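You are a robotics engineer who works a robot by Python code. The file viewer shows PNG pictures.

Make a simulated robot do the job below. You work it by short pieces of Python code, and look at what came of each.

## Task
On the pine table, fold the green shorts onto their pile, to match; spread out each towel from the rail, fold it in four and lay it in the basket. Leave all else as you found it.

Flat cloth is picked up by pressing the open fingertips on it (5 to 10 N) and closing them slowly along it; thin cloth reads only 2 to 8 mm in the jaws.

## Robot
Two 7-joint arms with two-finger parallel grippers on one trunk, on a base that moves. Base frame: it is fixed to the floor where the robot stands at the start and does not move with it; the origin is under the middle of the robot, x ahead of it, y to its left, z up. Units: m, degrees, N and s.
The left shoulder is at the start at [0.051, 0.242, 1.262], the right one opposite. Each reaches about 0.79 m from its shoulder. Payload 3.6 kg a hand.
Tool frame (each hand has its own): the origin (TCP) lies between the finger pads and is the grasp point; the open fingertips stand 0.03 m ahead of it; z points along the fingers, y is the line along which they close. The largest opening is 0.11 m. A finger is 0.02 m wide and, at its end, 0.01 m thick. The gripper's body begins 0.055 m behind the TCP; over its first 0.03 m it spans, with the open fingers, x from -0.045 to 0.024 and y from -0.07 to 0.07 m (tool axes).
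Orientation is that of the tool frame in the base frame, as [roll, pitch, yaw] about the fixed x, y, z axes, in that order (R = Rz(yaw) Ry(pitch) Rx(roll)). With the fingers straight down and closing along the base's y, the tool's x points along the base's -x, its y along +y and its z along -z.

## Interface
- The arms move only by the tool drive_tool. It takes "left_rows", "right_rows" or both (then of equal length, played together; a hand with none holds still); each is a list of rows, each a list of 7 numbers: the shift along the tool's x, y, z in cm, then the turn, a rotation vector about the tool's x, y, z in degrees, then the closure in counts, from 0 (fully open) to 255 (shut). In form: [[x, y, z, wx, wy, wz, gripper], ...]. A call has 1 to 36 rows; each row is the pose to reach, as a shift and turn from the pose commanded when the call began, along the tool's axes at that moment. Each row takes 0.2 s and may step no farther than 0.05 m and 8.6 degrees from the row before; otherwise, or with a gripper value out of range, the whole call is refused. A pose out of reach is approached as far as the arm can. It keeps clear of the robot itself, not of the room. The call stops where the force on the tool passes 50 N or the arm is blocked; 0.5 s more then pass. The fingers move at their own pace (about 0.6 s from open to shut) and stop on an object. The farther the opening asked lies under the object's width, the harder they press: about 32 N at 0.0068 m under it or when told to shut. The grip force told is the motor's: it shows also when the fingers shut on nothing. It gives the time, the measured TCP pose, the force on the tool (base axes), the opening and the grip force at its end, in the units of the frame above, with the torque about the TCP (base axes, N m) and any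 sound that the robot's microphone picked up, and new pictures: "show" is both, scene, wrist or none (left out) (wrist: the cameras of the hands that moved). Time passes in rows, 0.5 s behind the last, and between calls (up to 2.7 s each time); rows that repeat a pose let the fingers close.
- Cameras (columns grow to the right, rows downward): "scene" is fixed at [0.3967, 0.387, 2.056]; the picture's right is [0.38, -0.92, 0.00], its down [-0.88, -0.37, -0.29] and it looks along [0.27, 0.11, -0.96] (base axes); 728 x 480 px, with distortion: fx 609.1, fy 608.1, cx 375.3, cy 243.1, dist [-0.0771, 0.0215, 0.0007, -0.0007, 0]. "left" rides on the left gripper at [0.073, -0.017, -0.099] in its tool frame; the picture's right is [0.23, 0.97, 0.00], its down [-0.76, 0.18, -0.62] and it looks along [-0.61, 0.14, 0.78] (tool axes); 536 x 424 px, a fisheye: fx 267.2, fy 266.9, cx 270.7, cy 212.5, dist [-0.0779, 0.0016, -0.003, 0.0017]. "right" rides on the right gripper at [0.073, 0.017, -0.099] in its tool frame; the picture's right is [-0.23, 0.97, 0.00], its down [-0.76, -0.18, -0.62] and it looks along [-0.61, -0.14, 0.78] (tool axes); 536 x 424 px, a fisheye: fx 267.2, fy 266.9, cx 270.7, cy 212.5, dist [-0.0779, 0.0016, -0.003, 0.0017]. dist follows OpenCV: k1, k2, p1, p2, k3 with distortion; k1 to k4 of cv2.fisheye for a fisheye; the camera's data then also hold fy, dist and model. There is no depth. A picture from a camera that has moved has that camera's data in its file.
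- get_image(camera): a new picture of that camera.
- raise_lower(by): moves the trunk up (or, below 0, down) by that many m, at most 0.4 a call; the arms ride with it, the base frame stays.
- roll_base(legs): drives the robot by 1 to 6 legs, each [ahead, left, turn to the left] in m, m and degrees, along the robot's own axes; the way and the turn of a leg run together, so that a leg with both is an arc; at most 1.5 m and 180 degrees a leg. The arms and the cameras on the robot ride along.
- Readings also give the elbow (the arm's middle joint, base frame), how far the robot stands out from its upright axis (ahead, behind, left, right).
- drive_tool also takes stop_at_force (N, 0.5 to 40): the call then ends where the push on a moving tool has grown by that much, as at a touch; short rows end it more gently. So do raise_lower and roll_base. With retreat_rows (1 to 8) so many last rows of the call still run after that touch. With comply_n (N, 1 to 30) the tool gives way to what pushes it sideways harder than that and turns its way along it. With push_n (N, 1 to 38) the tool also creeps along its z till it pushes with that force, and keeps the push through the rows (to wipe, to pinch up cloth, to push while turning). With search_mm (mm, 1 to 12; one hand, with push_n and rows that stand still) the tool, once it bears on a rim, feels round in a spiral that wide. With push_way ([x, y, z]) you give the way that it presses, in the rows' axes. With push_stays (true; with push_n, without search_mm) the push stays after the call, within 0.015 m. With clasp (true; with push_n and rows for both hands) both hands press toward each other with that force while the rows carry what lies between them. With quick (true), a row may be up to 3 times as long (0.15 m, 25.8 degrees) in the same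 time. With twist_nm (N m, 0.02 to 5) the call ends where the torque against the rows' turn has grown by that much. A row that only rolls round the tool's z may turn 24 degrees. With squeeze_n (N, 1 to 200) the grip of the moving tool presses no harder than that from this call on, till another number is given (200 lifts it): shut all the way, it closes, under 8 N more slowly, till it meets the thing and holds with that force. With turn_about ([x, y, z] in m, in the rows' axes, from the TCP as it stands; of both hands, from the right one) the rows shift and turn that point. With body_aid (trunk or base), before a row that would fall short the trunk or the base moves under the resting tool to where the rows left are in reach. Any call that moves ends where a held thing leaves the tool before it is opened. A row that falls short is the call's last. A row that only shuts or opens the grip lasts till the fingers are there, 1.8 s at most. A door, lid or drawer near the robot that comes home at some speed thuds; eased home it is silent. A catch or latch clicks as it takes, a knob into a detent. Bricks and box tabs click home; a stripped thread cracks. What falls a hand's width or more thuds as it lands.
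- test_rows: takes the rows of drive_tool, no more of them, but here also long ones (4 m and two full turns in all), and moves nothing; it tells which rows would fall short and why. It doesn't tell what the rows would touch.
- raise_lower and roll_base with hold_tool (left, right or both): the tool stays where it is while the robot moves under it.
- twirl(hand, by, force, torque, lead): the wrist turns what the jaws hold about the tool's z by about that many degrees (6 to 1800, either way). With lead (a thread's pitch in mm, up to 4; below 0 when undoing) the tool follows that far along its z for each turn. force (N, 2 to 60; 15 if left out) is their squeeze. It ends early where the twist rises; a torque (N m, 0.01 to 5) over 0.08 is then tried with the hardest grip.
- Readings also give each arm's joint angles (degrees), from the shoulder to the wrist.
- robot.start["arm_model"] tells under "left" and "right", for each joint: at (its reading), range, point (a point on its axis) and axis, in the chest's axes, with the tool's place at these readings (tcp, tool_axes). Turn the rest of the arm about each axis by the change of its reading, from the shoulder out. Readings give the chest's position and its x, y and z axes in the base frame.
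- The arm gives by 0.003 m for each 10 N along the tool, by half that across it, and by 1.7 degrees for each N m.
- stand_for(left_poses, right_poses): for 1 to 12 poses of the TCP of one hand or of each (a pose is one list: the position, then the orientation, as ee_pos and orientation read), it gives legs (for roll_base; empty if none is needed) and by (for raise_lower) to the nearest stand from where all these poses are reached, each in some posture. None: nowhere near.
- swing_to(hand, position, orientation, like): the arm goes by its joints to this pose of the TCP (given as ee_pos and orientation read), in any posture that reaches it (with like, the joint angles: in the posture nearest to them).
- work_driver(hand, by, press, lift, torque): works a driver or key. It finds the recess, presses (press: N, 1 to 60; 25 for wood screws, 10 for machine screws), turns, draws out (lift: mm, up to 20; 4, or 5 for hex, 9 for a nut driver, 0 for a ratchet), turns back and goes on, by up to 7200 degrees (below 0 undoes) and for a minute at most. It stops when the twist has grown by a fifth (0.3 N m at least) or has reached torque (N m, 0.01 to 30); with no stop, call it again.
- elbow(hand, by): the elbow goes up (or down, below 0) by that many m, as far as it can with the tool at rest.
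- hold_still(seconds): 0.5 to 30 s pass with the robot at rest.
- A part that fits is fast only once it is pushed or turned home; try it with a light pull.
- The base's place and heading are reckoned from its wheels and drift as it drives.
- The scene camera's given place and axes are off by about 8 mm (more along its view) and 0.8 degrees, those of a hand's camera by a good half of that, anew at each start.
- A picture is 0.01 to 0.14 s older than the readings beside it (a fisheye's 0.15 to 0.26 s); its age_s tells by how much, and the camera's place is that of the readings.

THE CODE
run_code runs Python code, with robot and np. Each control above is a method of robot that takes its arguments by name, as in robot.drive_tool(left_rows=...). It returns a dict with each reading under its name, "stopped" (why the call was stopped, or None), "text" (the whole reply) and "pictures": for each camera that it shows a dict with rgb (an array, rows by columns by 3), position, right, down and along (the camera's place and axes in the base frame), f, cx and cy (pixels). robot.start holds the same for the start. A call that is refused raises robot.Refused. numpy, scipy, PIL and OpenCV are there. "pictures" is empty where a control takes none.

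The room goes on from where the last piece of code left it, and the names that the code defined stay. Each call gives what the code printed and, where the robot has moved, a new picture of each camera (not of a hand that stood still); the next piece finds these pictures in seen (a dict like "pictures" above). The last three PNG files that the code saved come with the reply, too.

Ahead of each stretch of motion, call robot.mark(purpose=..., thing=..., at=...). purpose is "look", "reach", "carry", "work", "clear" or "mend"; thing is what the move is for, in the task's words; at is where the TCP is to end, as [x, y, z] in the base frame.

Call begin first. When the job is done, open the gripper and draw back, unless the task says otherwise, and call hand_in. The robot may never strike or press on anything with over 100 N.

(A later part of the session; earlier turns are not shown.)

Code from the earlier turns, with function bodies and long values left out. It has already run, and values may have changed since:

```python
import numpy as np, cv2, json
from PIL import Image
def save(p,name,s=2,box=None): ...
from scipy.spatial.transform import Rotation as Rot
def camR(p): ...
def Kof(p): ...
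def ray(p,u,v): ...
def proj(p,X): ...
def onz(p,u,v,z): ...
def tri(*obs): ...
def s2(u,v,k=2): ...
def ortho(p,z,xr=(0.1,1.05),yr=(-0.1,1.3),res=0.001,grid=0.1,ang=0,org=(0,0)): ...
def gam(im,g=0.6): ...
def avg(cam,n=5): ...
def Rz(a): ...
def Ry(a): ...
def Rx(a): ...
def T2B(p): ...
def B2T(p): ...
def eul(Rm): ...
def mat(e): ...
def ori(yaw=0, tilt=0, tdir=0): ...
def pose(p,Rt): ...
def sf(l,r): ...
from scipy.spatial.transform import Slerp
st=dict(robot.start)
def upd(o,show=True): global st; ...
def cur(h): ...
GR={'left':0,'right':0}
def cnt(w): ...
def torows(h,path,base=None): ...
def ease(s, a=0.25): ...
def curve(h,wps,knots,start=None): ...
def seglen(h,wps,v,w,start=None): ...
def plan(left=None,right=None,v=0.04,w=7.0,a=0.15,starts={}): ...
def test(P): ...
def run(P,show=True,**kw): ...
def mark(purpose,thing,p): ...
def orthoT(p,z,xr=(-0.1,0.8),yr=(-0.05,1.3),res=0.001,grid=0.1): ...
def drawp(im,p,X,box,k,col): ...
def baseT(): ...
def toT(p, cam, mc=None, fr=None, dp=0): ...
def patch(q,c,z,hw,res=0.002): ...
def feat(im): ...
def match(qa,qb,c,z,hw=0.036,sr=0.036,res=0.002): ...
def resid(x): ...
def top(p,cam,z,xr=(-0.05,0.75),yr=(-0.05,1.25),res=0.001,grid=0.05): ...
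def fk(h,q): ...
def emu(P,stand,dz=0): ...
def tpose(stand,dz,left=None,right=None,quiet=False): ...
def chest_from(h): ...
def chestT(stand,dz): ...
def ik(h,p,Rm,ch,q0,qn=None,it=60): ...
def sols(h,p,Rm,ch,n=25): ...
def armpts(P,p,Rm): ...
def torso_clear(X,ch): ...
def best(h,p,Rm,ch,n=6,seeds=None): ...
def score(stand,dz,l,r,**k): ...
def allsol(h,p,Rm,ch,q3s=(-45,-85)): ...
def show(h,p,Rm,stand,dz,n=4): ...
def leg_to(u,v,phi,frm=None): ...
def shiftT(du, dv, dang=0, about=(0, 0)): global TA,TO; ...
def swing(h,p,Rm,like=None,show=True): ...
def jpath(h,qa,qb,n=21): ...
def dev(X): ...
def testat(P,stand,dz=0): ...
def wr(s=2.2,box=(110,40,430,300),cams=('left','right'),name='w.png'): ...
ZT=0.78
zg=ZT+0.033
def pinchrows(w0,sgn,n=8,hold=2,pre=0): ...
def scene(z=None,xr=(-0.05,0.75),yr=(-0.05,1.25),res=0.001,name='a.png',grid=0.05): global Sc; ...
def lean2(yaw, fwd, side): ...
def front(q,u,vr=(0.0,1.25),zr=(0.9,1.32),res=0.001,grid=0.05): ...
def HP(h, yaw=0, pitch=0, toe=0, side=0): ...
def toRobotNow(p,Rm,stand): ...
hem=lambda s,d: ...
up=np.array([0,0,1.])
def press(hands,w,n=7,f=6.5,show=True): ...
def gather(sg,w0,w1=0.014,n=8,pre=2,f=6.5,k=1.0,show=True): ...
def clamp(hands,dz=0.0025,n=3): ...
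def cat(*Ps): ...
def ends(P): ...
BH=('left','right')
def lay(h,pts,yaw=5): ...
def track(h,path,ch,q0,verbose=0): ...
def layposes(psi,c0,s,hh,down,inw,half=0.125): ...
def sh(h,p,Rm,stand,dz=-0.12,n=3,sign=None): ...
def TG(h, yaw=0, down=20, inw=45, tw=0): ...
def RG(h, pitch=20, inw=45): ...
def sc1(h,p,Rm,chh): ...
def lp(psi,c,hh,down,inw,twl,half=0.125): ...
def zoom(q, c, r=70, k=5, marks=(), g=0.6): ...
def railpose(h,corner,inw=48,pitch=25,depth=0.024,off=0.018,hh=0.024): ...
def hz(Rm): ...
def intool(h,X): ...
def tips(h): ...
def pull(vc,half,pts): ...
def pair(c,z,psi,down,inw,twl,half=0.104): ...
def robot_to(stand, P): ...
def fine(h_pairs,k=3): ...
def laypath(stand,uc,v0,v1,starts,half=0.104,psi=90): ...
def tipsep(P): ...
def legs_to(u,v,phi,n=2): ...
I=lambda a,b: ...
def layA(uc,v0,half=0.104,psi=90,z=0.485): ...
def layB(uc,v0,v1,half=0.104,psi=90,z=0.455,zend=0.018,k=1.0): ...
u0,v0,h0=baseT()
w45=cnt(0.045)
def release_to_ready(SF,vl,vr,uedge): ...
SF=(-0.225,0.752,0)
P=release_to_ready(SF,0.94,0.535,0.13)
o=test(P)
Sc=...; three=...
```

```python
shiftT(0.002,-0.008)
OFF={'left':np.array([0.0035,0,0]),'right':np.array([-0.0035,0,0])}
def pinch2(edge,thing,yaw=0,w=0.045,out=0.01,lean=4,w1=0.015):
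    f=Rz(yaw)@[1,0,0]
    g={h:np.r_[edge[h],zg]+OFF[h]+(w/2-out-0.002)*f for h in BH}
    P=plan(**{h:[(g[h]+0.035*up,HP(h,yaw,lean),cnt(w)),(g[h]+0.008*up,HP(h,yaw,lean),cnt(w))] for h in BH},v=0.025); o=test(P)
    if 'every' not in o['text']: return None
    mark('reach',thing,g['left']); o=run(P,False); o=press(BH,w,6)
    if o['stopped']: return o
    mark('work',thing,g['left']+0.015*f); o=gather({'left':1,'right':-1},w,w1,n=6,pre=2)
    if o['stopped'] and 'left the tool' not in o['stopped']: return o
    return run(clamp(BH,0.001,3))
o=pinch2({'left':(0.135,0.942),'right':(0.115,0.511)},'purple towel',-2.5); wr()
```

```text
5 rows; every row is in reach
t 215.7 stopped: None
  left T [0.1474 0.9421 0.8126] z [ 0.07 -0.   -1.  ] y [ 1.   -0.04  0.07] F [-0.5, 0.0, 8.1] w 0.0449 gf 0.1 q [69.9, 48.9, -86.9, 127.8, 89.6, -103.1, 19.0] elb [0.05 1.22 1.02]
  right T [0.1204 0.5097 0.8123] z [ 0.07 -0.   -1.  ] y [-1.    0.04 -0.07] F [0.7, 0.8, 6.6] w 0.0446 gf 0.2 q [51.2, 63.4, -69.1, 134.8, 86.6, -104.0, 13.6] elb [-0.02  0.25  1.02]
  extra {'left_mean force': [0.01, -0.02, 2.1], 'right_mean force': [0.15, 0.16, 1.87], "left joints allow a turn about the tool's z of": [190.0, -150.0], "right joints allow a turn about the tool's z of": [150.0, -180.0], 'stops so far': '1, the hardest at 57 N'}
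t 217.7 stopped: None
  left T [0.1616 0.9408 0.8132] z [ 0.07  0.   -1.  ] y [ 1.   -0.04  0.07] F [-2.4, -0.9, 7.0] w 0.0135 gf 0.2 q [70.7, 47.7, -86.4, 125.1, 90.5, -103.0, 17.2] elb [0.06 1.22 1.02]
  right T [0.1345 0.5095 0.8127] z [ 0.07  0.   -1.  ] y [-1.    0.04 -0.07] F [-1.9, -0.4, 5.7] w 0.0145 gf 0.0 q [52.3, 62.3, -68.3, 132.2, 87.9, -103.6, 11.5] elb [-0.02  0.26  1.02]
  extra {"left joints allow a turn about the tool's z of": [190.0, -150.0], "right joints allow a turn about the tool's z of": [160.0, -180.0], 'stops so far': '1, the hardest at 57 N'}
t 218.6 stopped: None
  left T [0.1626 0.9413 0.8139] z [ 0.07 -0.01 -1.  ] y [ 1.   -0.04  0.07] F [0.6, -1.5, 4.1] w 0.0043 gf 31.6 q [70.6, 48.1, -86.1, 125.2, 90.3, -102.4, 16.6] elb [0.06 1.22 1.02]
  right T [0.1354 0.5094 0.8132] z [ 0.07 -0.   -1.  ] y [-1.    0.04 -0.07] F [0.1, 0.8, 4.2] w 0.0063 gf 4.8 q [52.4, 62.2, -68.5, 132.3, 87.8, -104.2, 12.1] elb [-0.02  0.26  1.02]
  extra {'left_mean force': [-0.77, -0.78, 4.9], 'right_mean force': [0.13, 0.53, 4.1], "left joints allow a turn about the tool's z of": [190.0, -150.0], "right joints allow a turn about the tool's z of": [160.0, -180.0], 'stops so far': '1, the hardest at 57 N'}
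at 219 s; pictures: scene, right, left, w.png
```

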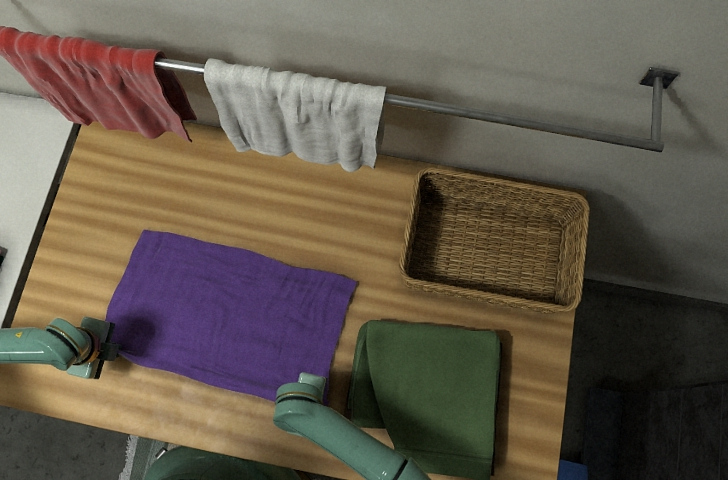

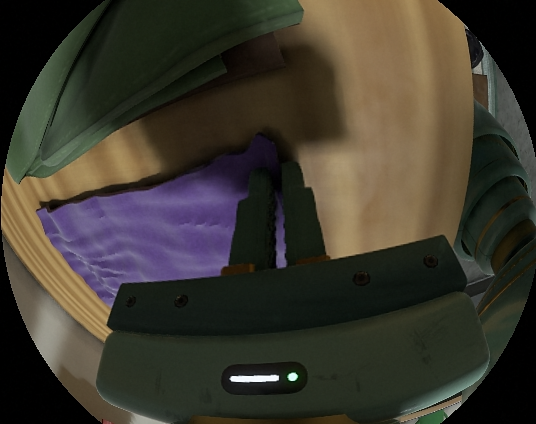

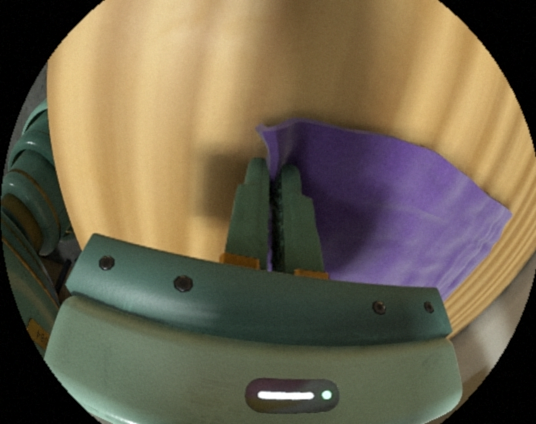

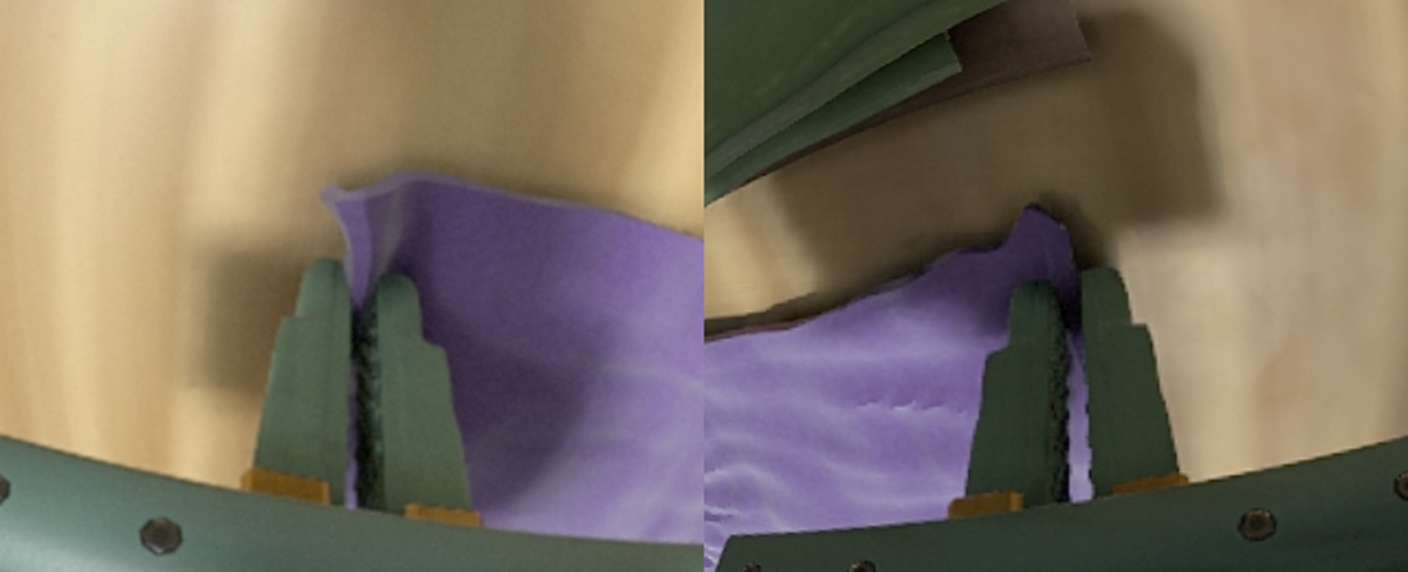

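```python
g0={h:cur(h)[0].copy() for h in BH}
mark('work','purple towel',g0['left']+[0.02,0,0.05])
P=plan(**{h:[(g0[h]+[0.018,-0.001,0.05],HP(h,-2.5,10),255)] for h in BH},v=0.02); run(P); wr()
```

```text
t 219.9 stopped: None
  left T [0.1809 0.9404 0.8622] z [ 0.16 -0.   -0.99] y [ 0.99 -0.04  0.16] F [0.0, -0.5, 0.2] w 0.0043 gf 32.1 q [77.0, 48.6, -84.5, 128.9, 94.5, -106.9, 20.7] elb [0.07 1.22 1.05]
  right T [0.1533 0.5076 0.8618] z [ 0.17 -0.   -0.99] y [-0.98  0.05 -0.17] F [0.3, 0.8, -0.7] w 0.0059 gf 3.6 q [58.1, 64.2, -65.9, 136.8, 92.0, -108.0, 15.9] elb [-0.01  0.25  1.04]
  extra {"left joints allow a turn about the tool's z of": [190.0, -150.0], "right joints allow a turn about the tool's z of": [150.0, -190.0], 'stops so far': '1, the hardest at 57 N'}
at 220 s; pictures: scene, right, left, w.png
```

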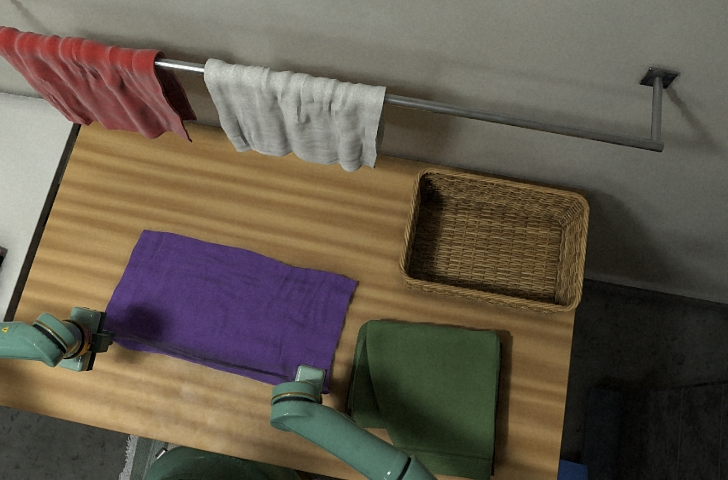

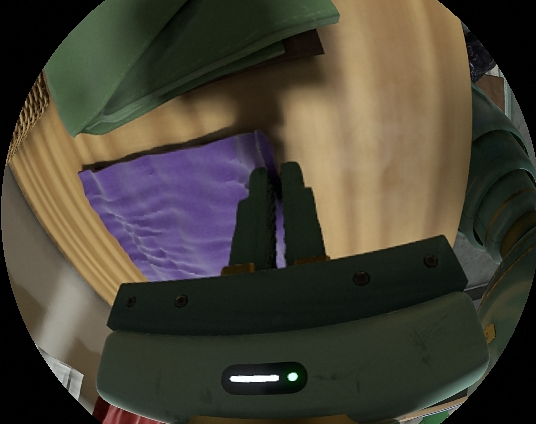

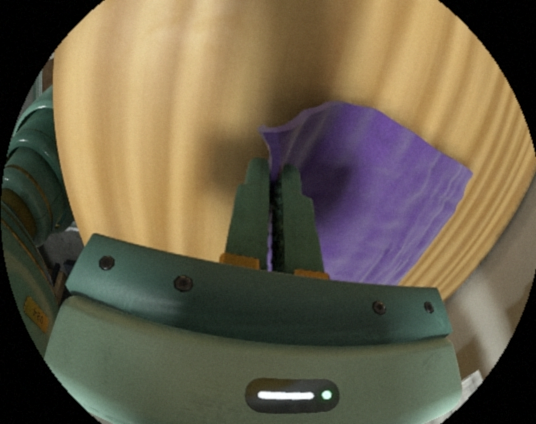

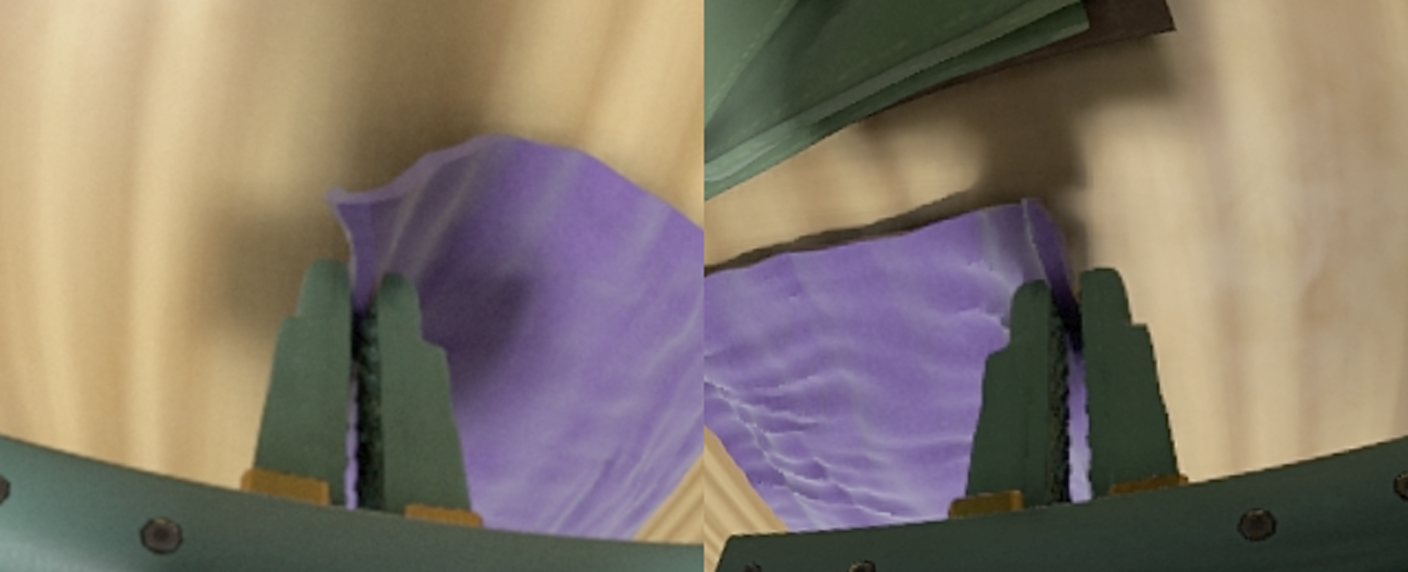

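```python
def fold1(g0,tips,yaw,hap=0.112,pe=-10,hend=0.012):
    W={}
    for h in BH:
        a=g0[h][:2]; Re=HP(h,yaw,pe); b=np.array(tips[h])+OFF[h][:2]-0.03*Re[:2,2]
        m=lambda s,z:np.r_[a+(b-a)*s,zg+z]
        W[h]=[(m(0.27,0.85*hap),HP(h,yaw,10),255),(m(0.5,hap),HP(h,yaw,2)),(m(0.78,0.65*hap),HP(h,yaw,pe*0.6)),(m(1,hend),Re)]
    return plan(**W,v=0.028)
for pe in(-14,-10,-5,0):
    P=fold1(g0,{'left':(0.402,0.924),'right':(0.377,0.497)},-3,pe=pe); o=test(P)
    if 'every' in o['text']: break
mark('work','purple towel',P['left'][-1][0]); run(P); Sc=avg('scene',3); Lb=avg('left',2); Rb=avg('right',2); three((0.2,0.5),(0.42,1.05),res=0.0009); wr()
```

```text
13 rows; left hand would fall short: row 12, 13 (row 12: the arm is stretched; short by 0.008 m and 1.0 degrees; the last pose is in reach with the trunk moved by -0.15 m; with body_aid the robot looks for a place from which the rows are in reach)
13 rows; every row is in reach
t 223.6 stopped: None
  left T [0.4103 0.9236 0.8268] z [-0.16  0.   -0.99] y [ 0.99 -0.05 -0.16] F [0.0, -0.1, 0.2] w 0.0043 gf 32.0 q [85.7, 1.1, -76.3, 19.2, 109.6, -107.8, -41.2] elb [0.16 0.98 1.06]
  right T [0.3792 0.4966 0.8245] z [-0.17  0.01 -0.99] y [-0.98  0.05  0.17] F [-0.2, 0.2, -0.4] w 0.0059 gf 3.6 q [76.1, 25.5, -63.4, 52.1, 107.6, -118.8, -24.4] elb [0.13 0.41 1.03]
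  extra {"left joints allow a turn about the tool's z of": [130.0, -220.0], "right joints allow a turn about the tool's z of": [200.0, -150.0], 'stops so far': '1, the hardest at 57 N'}
at 224 s; pictures: scene, right, left, a.png, w.png
```

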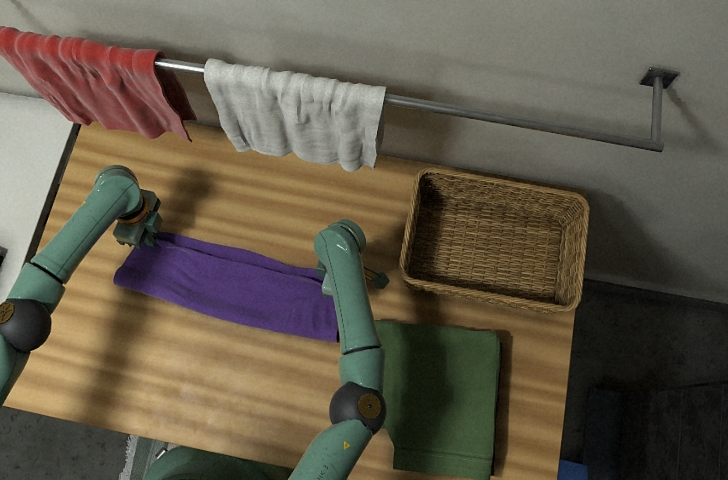

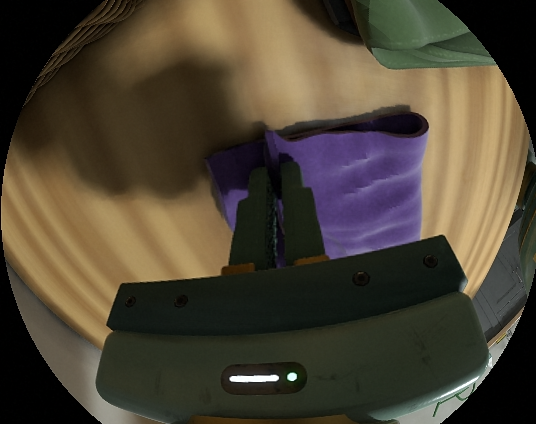

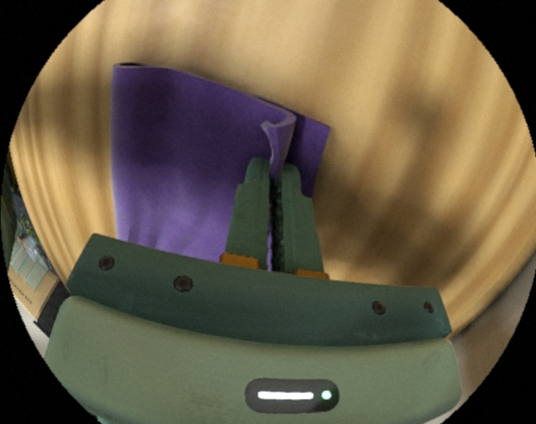

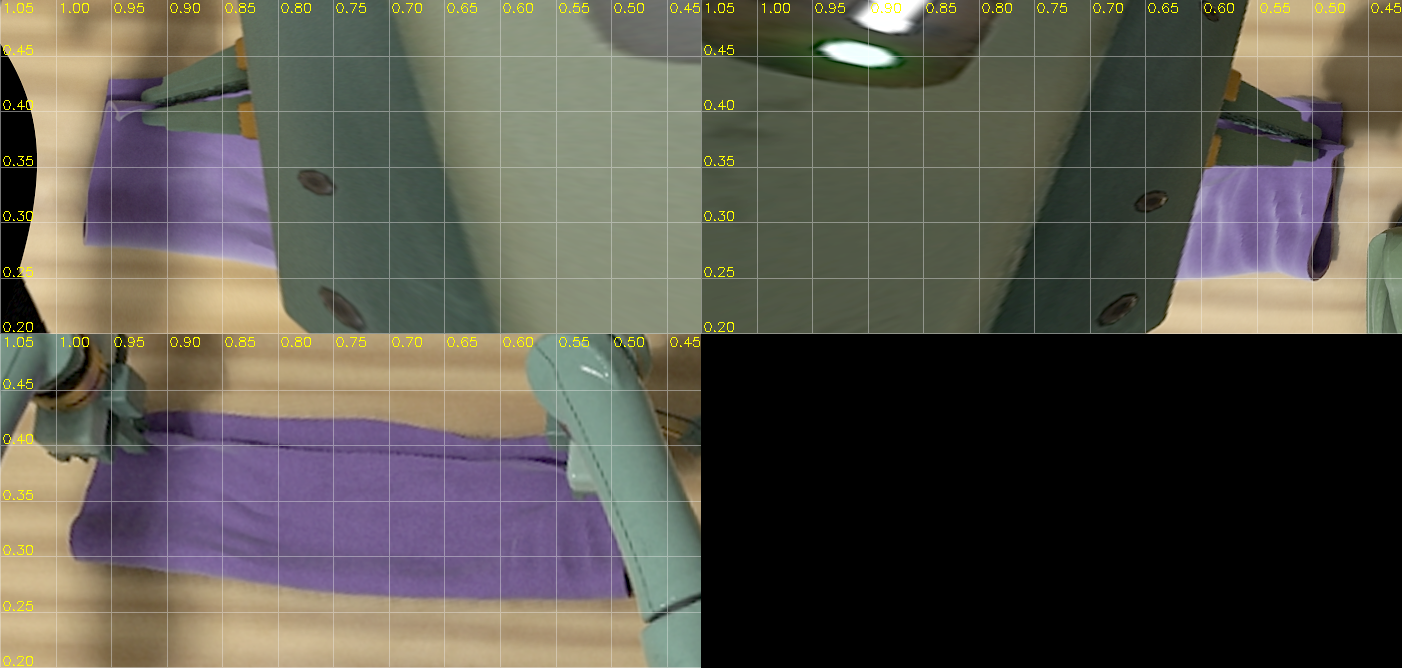

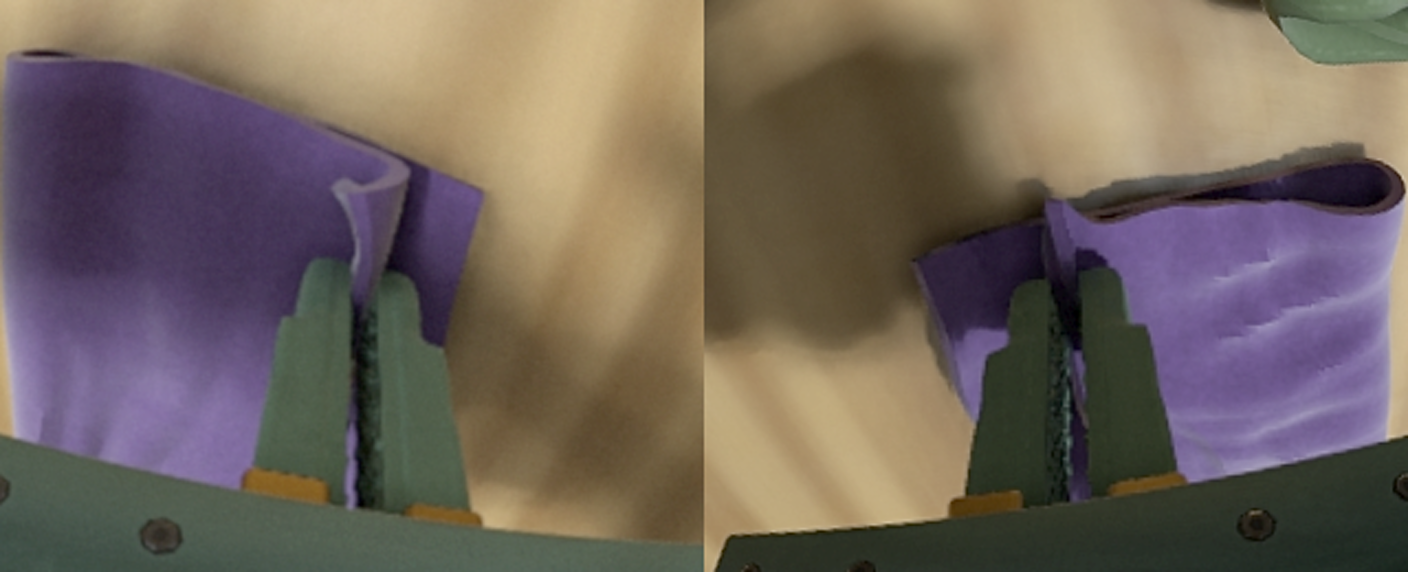

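```python
def VP(yaw=0,fwd=15,side=0): return lean2(yaw,fwd,side)
SG=(-0.2,0.57,8)
def release1(yaw,extra,rdl,rdr,pe=0):
    f=Rz(yaw)@[1,0,0]; W={}
    for h,rd in(('left',rdl),('right',rdr)):
        p,Rm=cur(h); tip=p+0.03*Rm[:,2]+extra[h]*f; T=lambda d,z,pt:(tip+d*f+z*up-0.03*HP(h,yaw,pt)[:,2],HP(h,yaw,pt))
        W[h]=[(*T(0.0,-0.002,pe-5),255),(*T(0.004,-0.002,pe-3),cnt(0.028)),(*T(0.028,0.003,pe+5),cnt(0.034)),(*T(0.02,0.06,pe+10),w45),(*rd,w45)]
    return plan(**W,v=0.025,w=8,a=0.1)
rdl=toRobotNow((0.35,0.955,zg+0.085),VP(-4,15,0),SG); rdr=toRobotNow((0.22,0.28,1.0),VP(-4,20,0),SG)
P=release1(-3,{'left':0.0,'right':0.013},rdl,rdr); o=test(P)
if 'every' in o['text']:
    mark('clear','purple towel',P['left'][-1][0]); run(P,False)
    mark('reach','purple towel',(0.35,0.955,zg+0.085)); upd(robot.roll_base(legs=[leg_to(*SG)])); print(baseT(),st['chest axes'][0])
    Sc=avg('scene',3); Lb=avg('left',3); Rb=avg('right',3); three((0.15,0.55),(0.4,1.1),ZT+0.007,0.001)
```

```text
19 rows; every row is in reach
t 230.7 stopped: None
  left T [0.3482 0.9565 0.9   ] z [ 0.26 -0.01 -0.97] y [0.07 1.   0.01] F [-0.1, -0.1, 0.3] w 0.0459 gf 0.0 q [82.4, 50.1, -75.5, 82.5, 100.5, -88.6, 45.6] elb [0.03 1.07 1.07]
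  right T [0.2175 0.2818 0.9999] z [ 0.34 -0.02 -0.94] y [0.07 1.   0.  ] F [-0.2, 0.5, -0.4] w 0.0455 gf 0.2 q [84.7, 79.9, -63.1, 142.7, 116.3, -115.8, 110.6] elb [0.04 0.06 1.13]
  extra {'stops so far': '1, the hardest at 57 N'}
(np.float64(-0.20420523414188857), np.float64(0.5759691890835353), np.float64(7.810048985208301)) [0.9277, 0.3286, -0.1773]
at 231 s; pictures: scene, right, left, a.png
```

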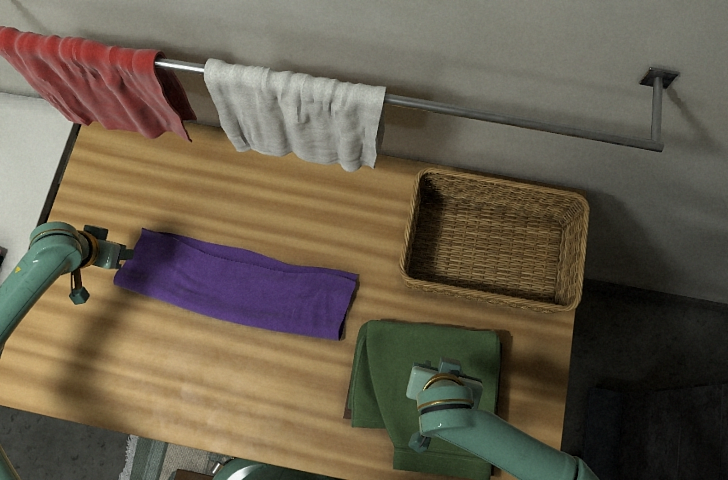

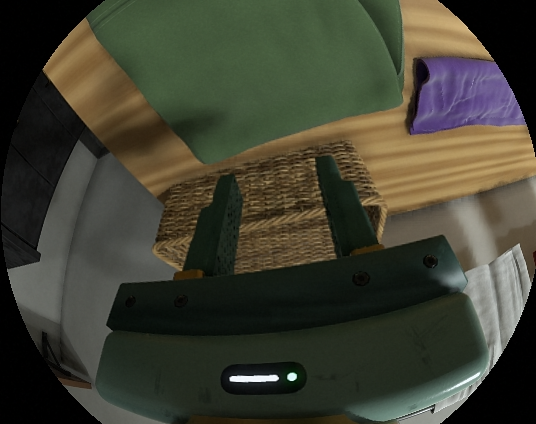

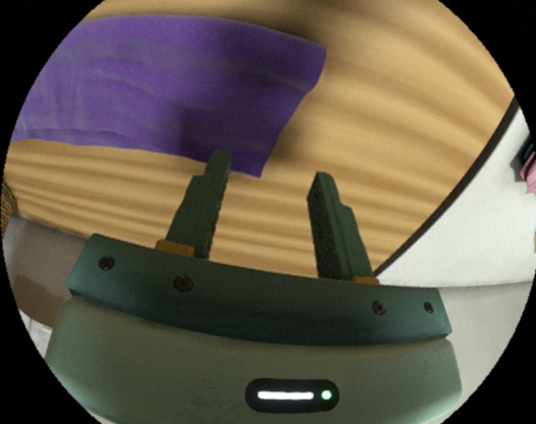

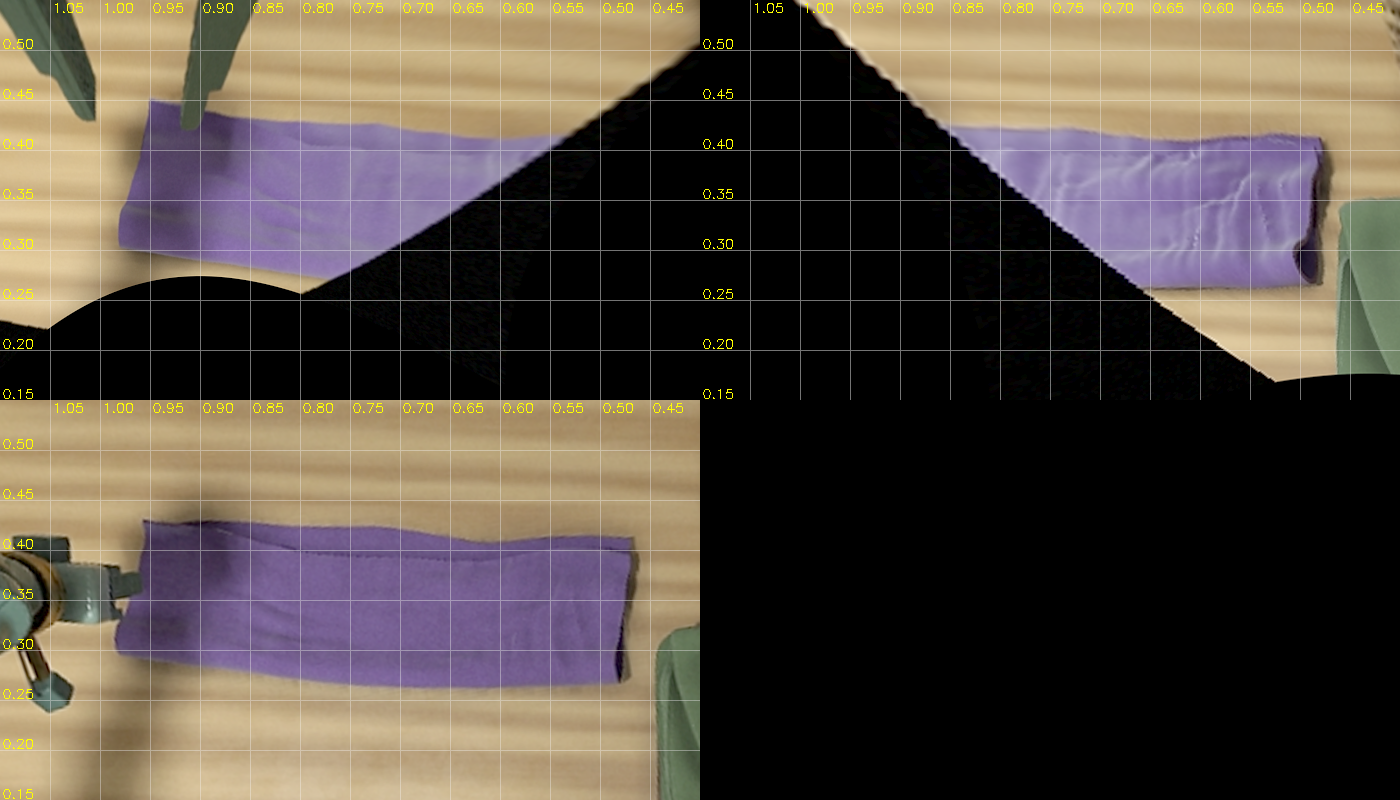

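```python
import inspect
Lb=avg('left',3); Rb=avg('right',3); scene(name='s.png')
Image.fromarray(gam(Sc['rgb'],0.8)).resize((1456,960),Image.BICUBIC).save('raw.png')
```

```text
at 231 s; pictures: s.png, raw.png
```

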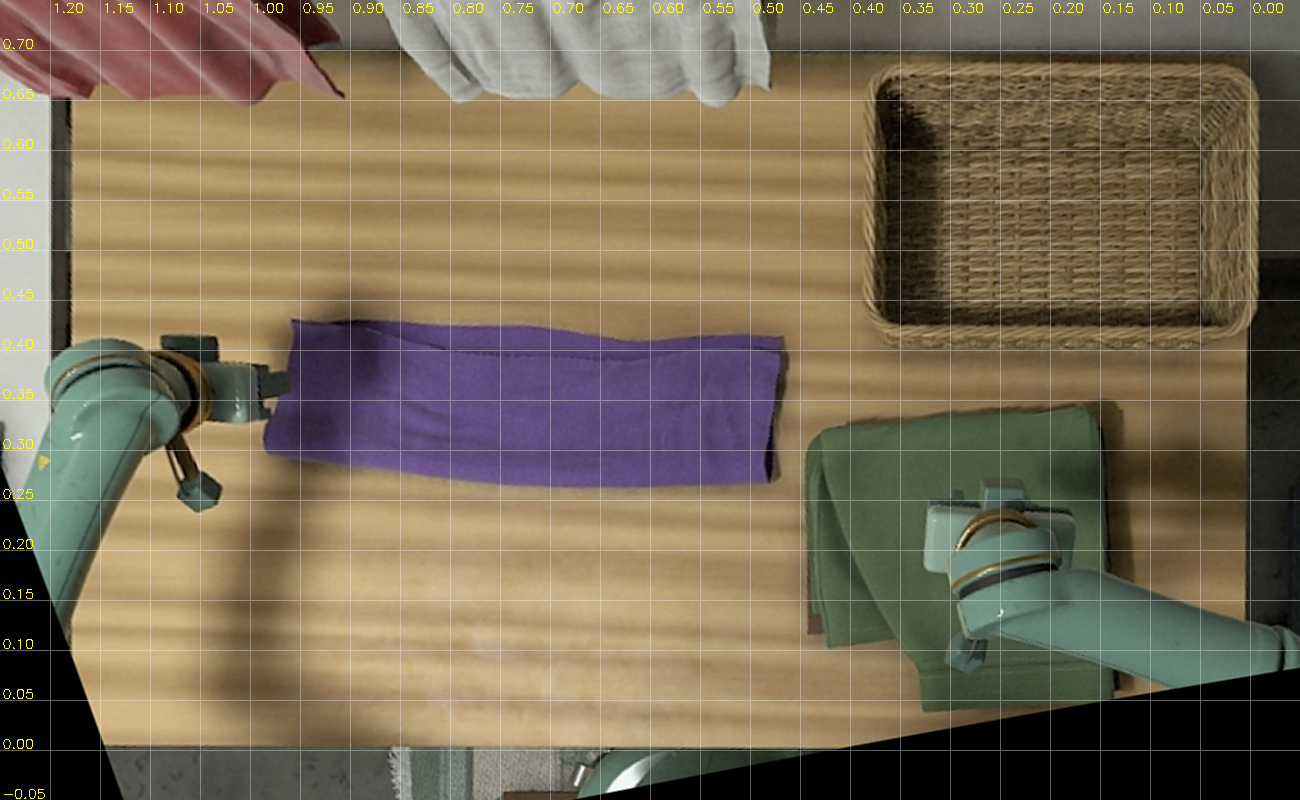

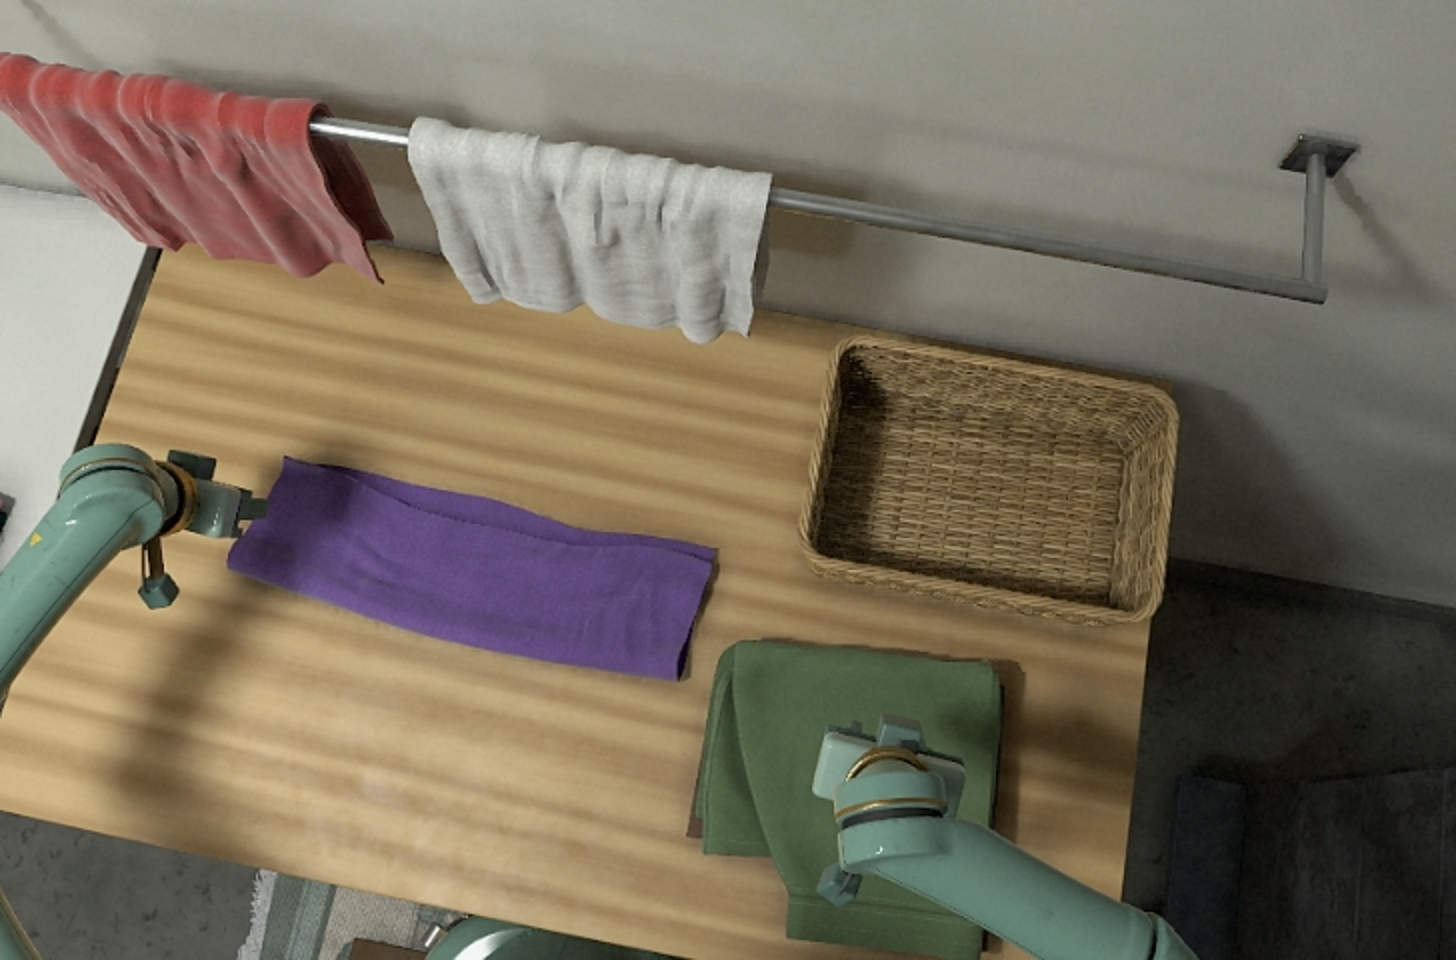

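```python
a=gam(top(Lb,'left',ZT+0.008,(0.22,0.5),(0.85,1.07),0.0004,0.02),0.6)
b=gam(top(Sc,'scene',ZT+0.008,(0.22,0.5),(0.85,1.07),0.0004,0.02),0.7)
Image.fromarray(np.hstack([a,b])).save('a.png')
Image.fromarray(gam(Lb['rgb'],0.7)).resize((1072,848),Image.BICUBIC).save('b.png')
print(OFF, cur('left'), cur('right'), baseT(), GR, w45)
```

```text
{'left': array([0.0035, 0.    , 0.    ]), 'right': array([-0.0035,  0.    ,  0.    ])} (array([0.3482, 0.9565, 0.9   ]), array([[-0.9631,  0.0743,  0.2587],
       [ 0.0739,  0.9972, -0.0111],
       [-0.2588,  0.0084, -0.9659]])) (array([0.2175, 0.2818, 0.9999]), array([[-0.9374,  0.0678,  0.3416],
       [ 0.0654,  0.9977, -0.0186],
       [-0.342 ,  0.0049, -0.9397]])) (np.float64(-0.20420523414188857), np.float64(0.5759691890835353), np.float64(7.810048985208301)) {'left': 150.6818181818182, 'right': 150.6818181818182} 150.6818181818182
at 231 s; pictures: a.png, b.png
```

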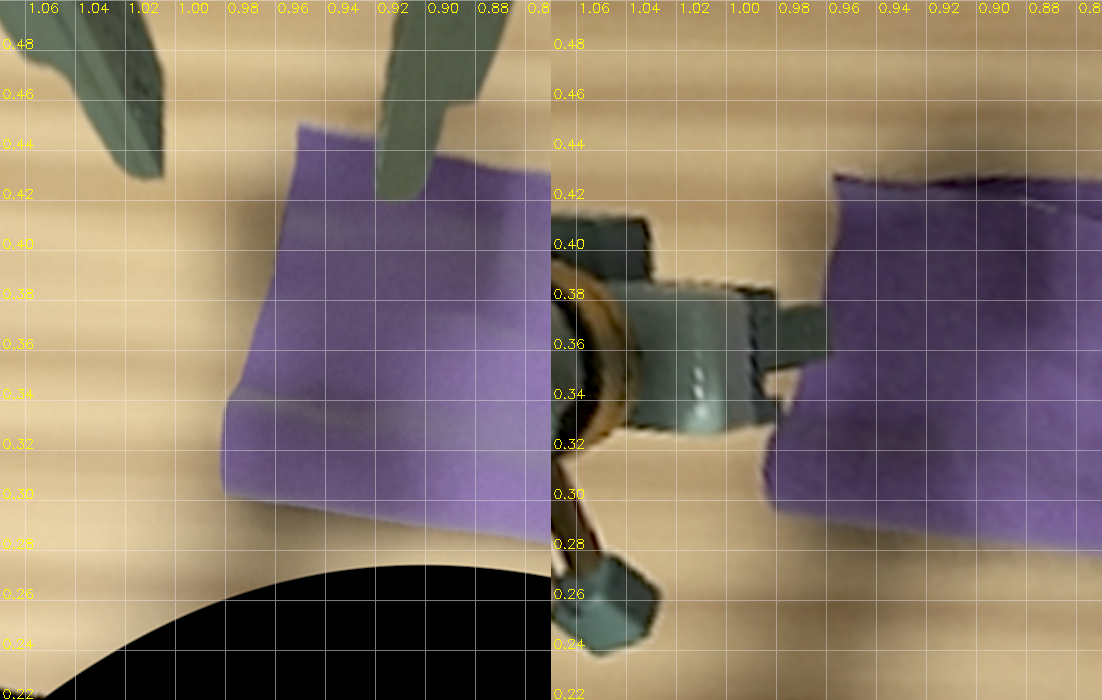

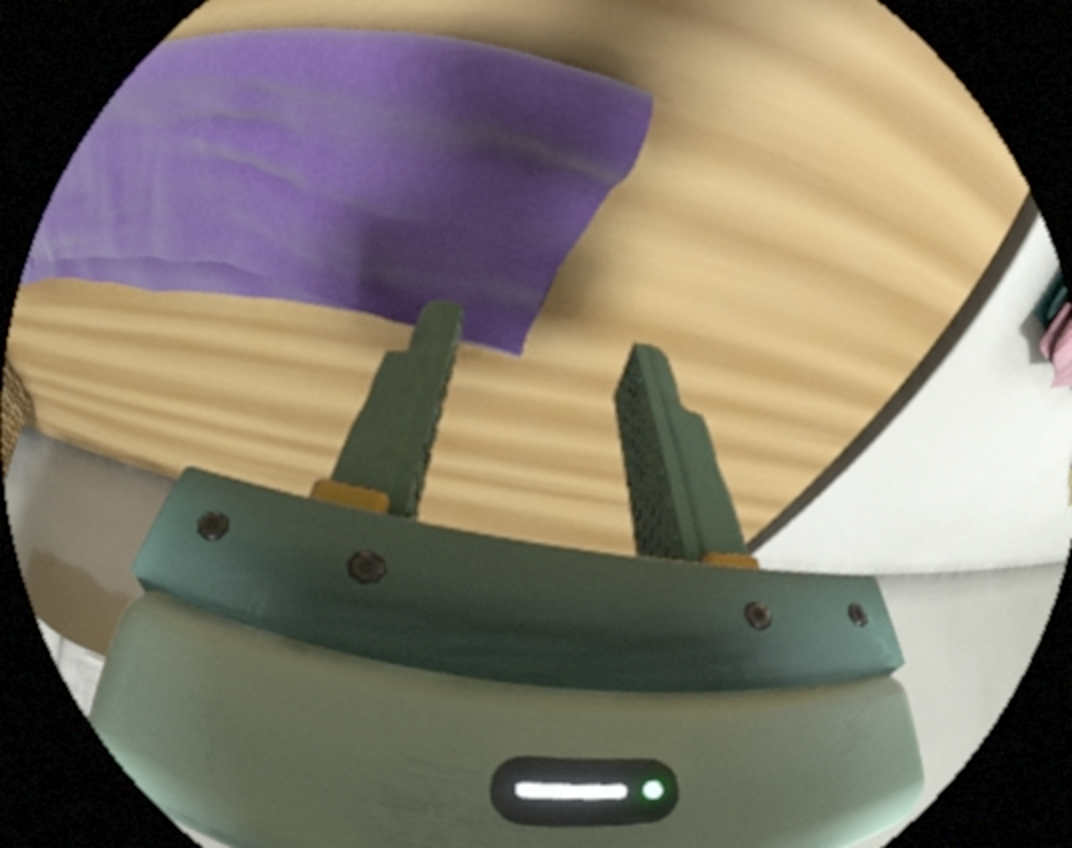

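```python
def tipP(tip,Rm,z):  # TCP pose from the place of the fingertips' middle; z: height of the tips' middle over the table
    return np.r_[tip[0],tip[1],zg-0.03+z]-0.03*Rm[:,2]+0.0035*Rm[:,1]*[1,1,0]
def low(Rm,w): return 0.01*abs(Rm[2,0])+(w/2+0.005)*abs(Rm[2,1])   # how far the lowest corner lies under the tips' middle
def pinchplan(h,edge,yaw,fwd,side,w,out,z0=0.007,hi=0.035):
    f=Rz(yaw)@[0,1,0]; Rm=VP(yaw,fwd,side); c=np.array(edge)+(out-w/2)*f[:2]
    g=tipP(c,Rm,low(Rm,w)); return g,Rm,plan(**{h:[(g+hi*up,Rm,cnt(w)),(g+z0*up,Rm,cnt(w))]},v=0.025)
def fold2(p0,R0,y0,tip1,y1,f0,f1,hap=0.175,se=12,hend=0.018,h='left'):
    a=(p0+0.03*R0[:,2]-0.0035*R0[:,1])[:2]; b=np.array(tip1); W=[]
    for s,z,sd in((0.10,0.42*hap,-8),(0.28,0.85*hap,-5),(0.5,hap,0),(0.78,0.68*hap,se*0.6),(1,hend,se)):
        Rm=VP(y0+(y1-y0)*s,f0+(f1-f0)*s,sd); W.append((tipP(a+(b-a)*s,Rm,z),Rm,255))
    return plan(**{h:W},v=0.035,starts={h:(p0,R0,255)})
g,Rm,P=pinchplan('left',(0.362,0.968),-10,8,-7,0.05,0.011)
print(g); test(P)
p0=g+0.018*(-Rm[:,1])
for f1 in (8,12,16):
    F=fold2(p0,Rm,-10,(0.338,0.498),3,8,f1); print(f1); test(cat(P,F))
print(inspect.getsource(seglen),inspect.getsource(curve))
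```

```text
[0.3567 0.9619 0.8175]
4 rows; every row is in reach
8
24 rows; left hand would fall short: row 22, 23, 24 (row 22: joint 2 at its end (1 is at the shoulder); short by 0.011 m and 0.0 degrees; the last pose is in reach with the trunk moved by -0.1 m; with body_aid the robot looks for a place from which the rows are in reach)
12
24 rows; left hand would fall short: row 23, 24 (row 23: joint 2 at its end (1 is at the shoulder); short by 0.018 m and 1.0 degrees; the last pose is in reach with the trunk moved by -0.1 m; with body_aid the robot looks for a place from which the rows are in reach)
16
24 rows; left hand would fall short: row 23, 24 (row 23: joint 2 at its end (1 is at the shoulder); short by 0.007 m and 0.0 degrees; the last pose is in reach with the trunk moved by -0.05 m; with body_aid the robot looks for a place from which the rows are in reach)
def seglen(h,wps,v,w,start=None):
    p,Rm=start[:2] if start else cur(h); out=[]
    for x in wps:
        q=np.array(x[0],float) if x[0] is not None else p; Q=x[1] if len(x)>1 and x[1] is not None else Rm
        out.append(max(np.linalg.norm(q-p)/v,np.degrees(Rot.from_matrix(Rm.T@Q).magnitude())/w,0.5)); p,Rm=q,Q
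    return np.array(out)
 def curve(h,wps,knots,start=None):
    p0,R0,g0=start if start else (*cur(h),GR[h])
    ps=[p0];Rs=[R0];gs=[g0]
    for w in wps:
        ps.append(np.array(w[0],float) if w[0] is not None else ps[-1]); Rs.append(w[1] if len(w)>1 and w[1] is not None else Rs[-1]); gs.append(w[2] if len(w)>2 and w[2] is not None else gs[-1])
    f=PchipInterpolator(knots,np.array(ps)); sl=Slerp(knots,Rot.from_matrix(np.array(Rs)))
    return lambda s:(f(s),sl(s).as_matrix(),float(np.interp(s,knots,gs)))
at 231 s; pictures: scene
```

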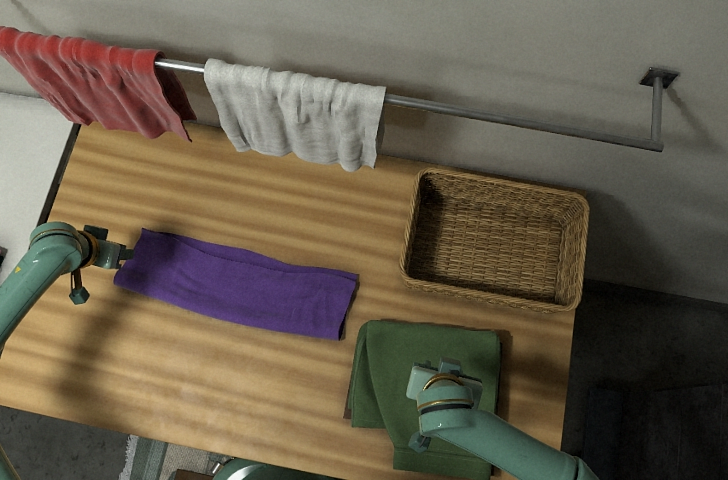

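```python
for f1,se in ((10,0),(15,0),(15,5),(20,5),(20,10),(25,10),(25,15)):
    F=fold2(p0,Rm,-10,(0.338,0.498),3,8,f1,se=se)
    # add the outward comb
    pe_,Re_,_=F['left'][-1]
    X={'left':[(pe_+[0,-0.03,0.004],Re_,w45)]}
    print(f1,se,end=' '); test(cat(P,F,X))
```

```text
10 0 25 rows; left hand would fall short: row 25 (row 25: joint 2 at its end (1 is at the shoulder); short by 0.007 m and 0.0 degrees; the last pose is in reach with the trunk moved by -0.1 m; with body_aid the robot looks for a place from which the rows are in reach)
15 0 25 rows; every row is in reach
15 5 25 rows; left hand would fall short: row 25 (row 25: joint 2 at its end (1 is at the shoulder); short by 0.015 m and 0.0 degrees; the last pose is in reach with the trunk moved by -0.1 m; with body_aid the robot looks for a place from which the rows are in reach)
20 5 25 rows; left hand would fall short: row 25 (row 25: joint 2 at its end (1 is at the shoulder); short by 0.007 m and 0.0 degrees; the last pose is in reach with the trunk moved by -0.05 m; with body_aid the robot looks for a place from which the rows are in reach)
20 10 25 rows; left hand would fall short: row 25 (row 25: joint 2 at its end (1 is at the shoulder); short by 0.026 m and 0.0 degrees; no clear posture reaches the last pose from here; it does with the base 0.0 m ahead and -0.1 to the left; it does with the tool turned by [-14.0, -3.0, -5.0] degrees about the base axes; with body_aid the robot looks for a place from which the rows are in reach)
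25 10 25 rows; left hand would fall short: row 25 (row 25: joint 2 at its end (1 is at the shoulder); short by 0.017 m and 0.0 degrees; the last pose is in reach with the trunk moved by -0.15 m; with body_aid the robot looks for a place from which the rows are in reach)
25 15 25 rows; left hand would fall short: row 24, 25 (row 24: joint 2 at its end (1 is at the shoulder); short by 0.006 m and 0.0 degrees; no clear posture reaches the last pose from here; it does with the base 0.0 m ahead and -0.1 to the left; it does with the tool turned by [-14.0, -2.0, -6.0] degrees about the base axes; with body_aid the robot looks for a place from which the rows are in reach)
at 231 s; pictures: scene
```

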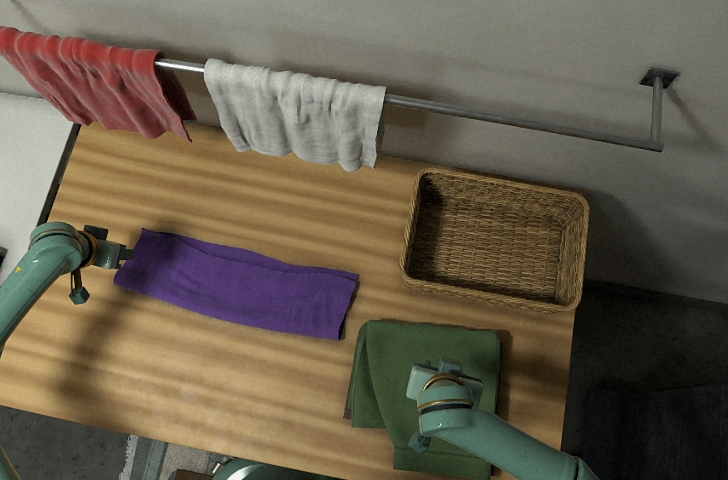

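```python
def pinch1(h,edge,thing,yaw,fwd=8,side=-7,w=0.05,out=0.011,w1=0.018,hi=0.035,pre=None):
    g,Rm,P=pinchplan(h,edge,yaw,fwd,side,w,out,hi=hi); o=test(P)
    if 'every' not in o['text']: return None
    mark('reach',thing,g); o=run(P,False); o=press([h],w,6)
    if o['stopped']: return o
    mark('work',thing,g-0.016*Rm[:,1]); o=gather({h:-1},w,w1,n=6,pre=1)
    if o['stopped'] and 'left the tool' not in o['stopped']: return o
    return run(clamp([h],0.001,3))
o=pinch1('left',(0.362,0.968),'purple towel',-10)
wr(cams=('left',),s=3)
```

```text
4 rows; every row is in reach
t 233.3 stopped: None
  left T [0.358  0.9621 0.816 ] z [ 0.12 -0.14 -0.98] y [ 0.17  0.98 -0.12] F [-2.7, -1.4, 7.4] w 0.0485 gf 0.1 q [75.7, 39.9, -73.3, 59.2, 107.1, -86.3, 24.1] elb [0.06 1.04 1.04]
  right T [0.2185 0.282  1.    ] z [ 0.34 -0.02 -0.94] y [0.07 1.   0.  ] F [0.2, 0.3, -0.4] w 0.0455 gf 0.1 q [84.6, 79.5, -63.2, 142.3, 116.1, -116.0, 110.7] elb [0.05 0.06 1.13]
  extra {'left_mean force': [-0.77, -0.22, 2.59], 'right_mean force': [-0.05, 0.16, -0.51], "left joints allow a turn about the tool's z of": [200.0, -140.0], 'stops so far': '1, the hardest at 57 N'}
t 235.2 stopped: None
  left T [0.3565 0.9468 0.8161] z [ 0.12 -0.14 -0.98] y [ 0.17  0.98 -0.12] F [-0.2, 1.2, 5.2] w 0.0168 gf 1.0 q [75.4, 40.1, -73.5, 62.4, 106.7, -86.0, 26.4] elb [0.06 1.04 1.03]
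  right T [0.2188 0.2824 0.9998] z [ 0.34 -0.02 -0.94] y [0.07 1.   0.  ] F [0.0, 0.3, -0.6] w 0.0455 gf 0.1 q [84.6, 79.6, -63.2, 142.4, 116.1, -115.9, 110.7] elb [0.05 0.06 1.13]
  extra {"left joints allow a turn about the tool's z of": [210.0, -140.0], 'stops so far': '1, the hardest at 57 N'}
t 236.4 stopped: None
  left T [0.3561 0.9456 0.8166] z [ 0.12 -0.15 -0.98] y [ 0.17  0.98 -0.13] F [-0.2, -0.9, 4.9] w 0.0116 gf 30.8 q [75.3, 40.3, -73.4, 62.7, 106.7, -85.9, 26.6] elb [0.06 1.04 1.03]
  right T [0.2187 0.2821 0.9999] z [ 0.34 -0.02 -0.94] y [0.07 1.   0.  ] F [-0.1, 0.3, -0.6] w 0.0455 gf 0.0 q [84.7, 79.6, -63.2, 142.4, 116.1, -115.9, 110.7] elb [0.05 0.06 1.13]
  extra {'left_mean force': [0.34, -0.33, 3.96], 'right_mean force': [-0.05, 0.29, -0.56], "left joints allow a turn about the tool's z of": [210.0, -140.0], 'stops so far': '1, the hardest at 57 N'}
at 236 s; pictures: scene, left, w.png
```

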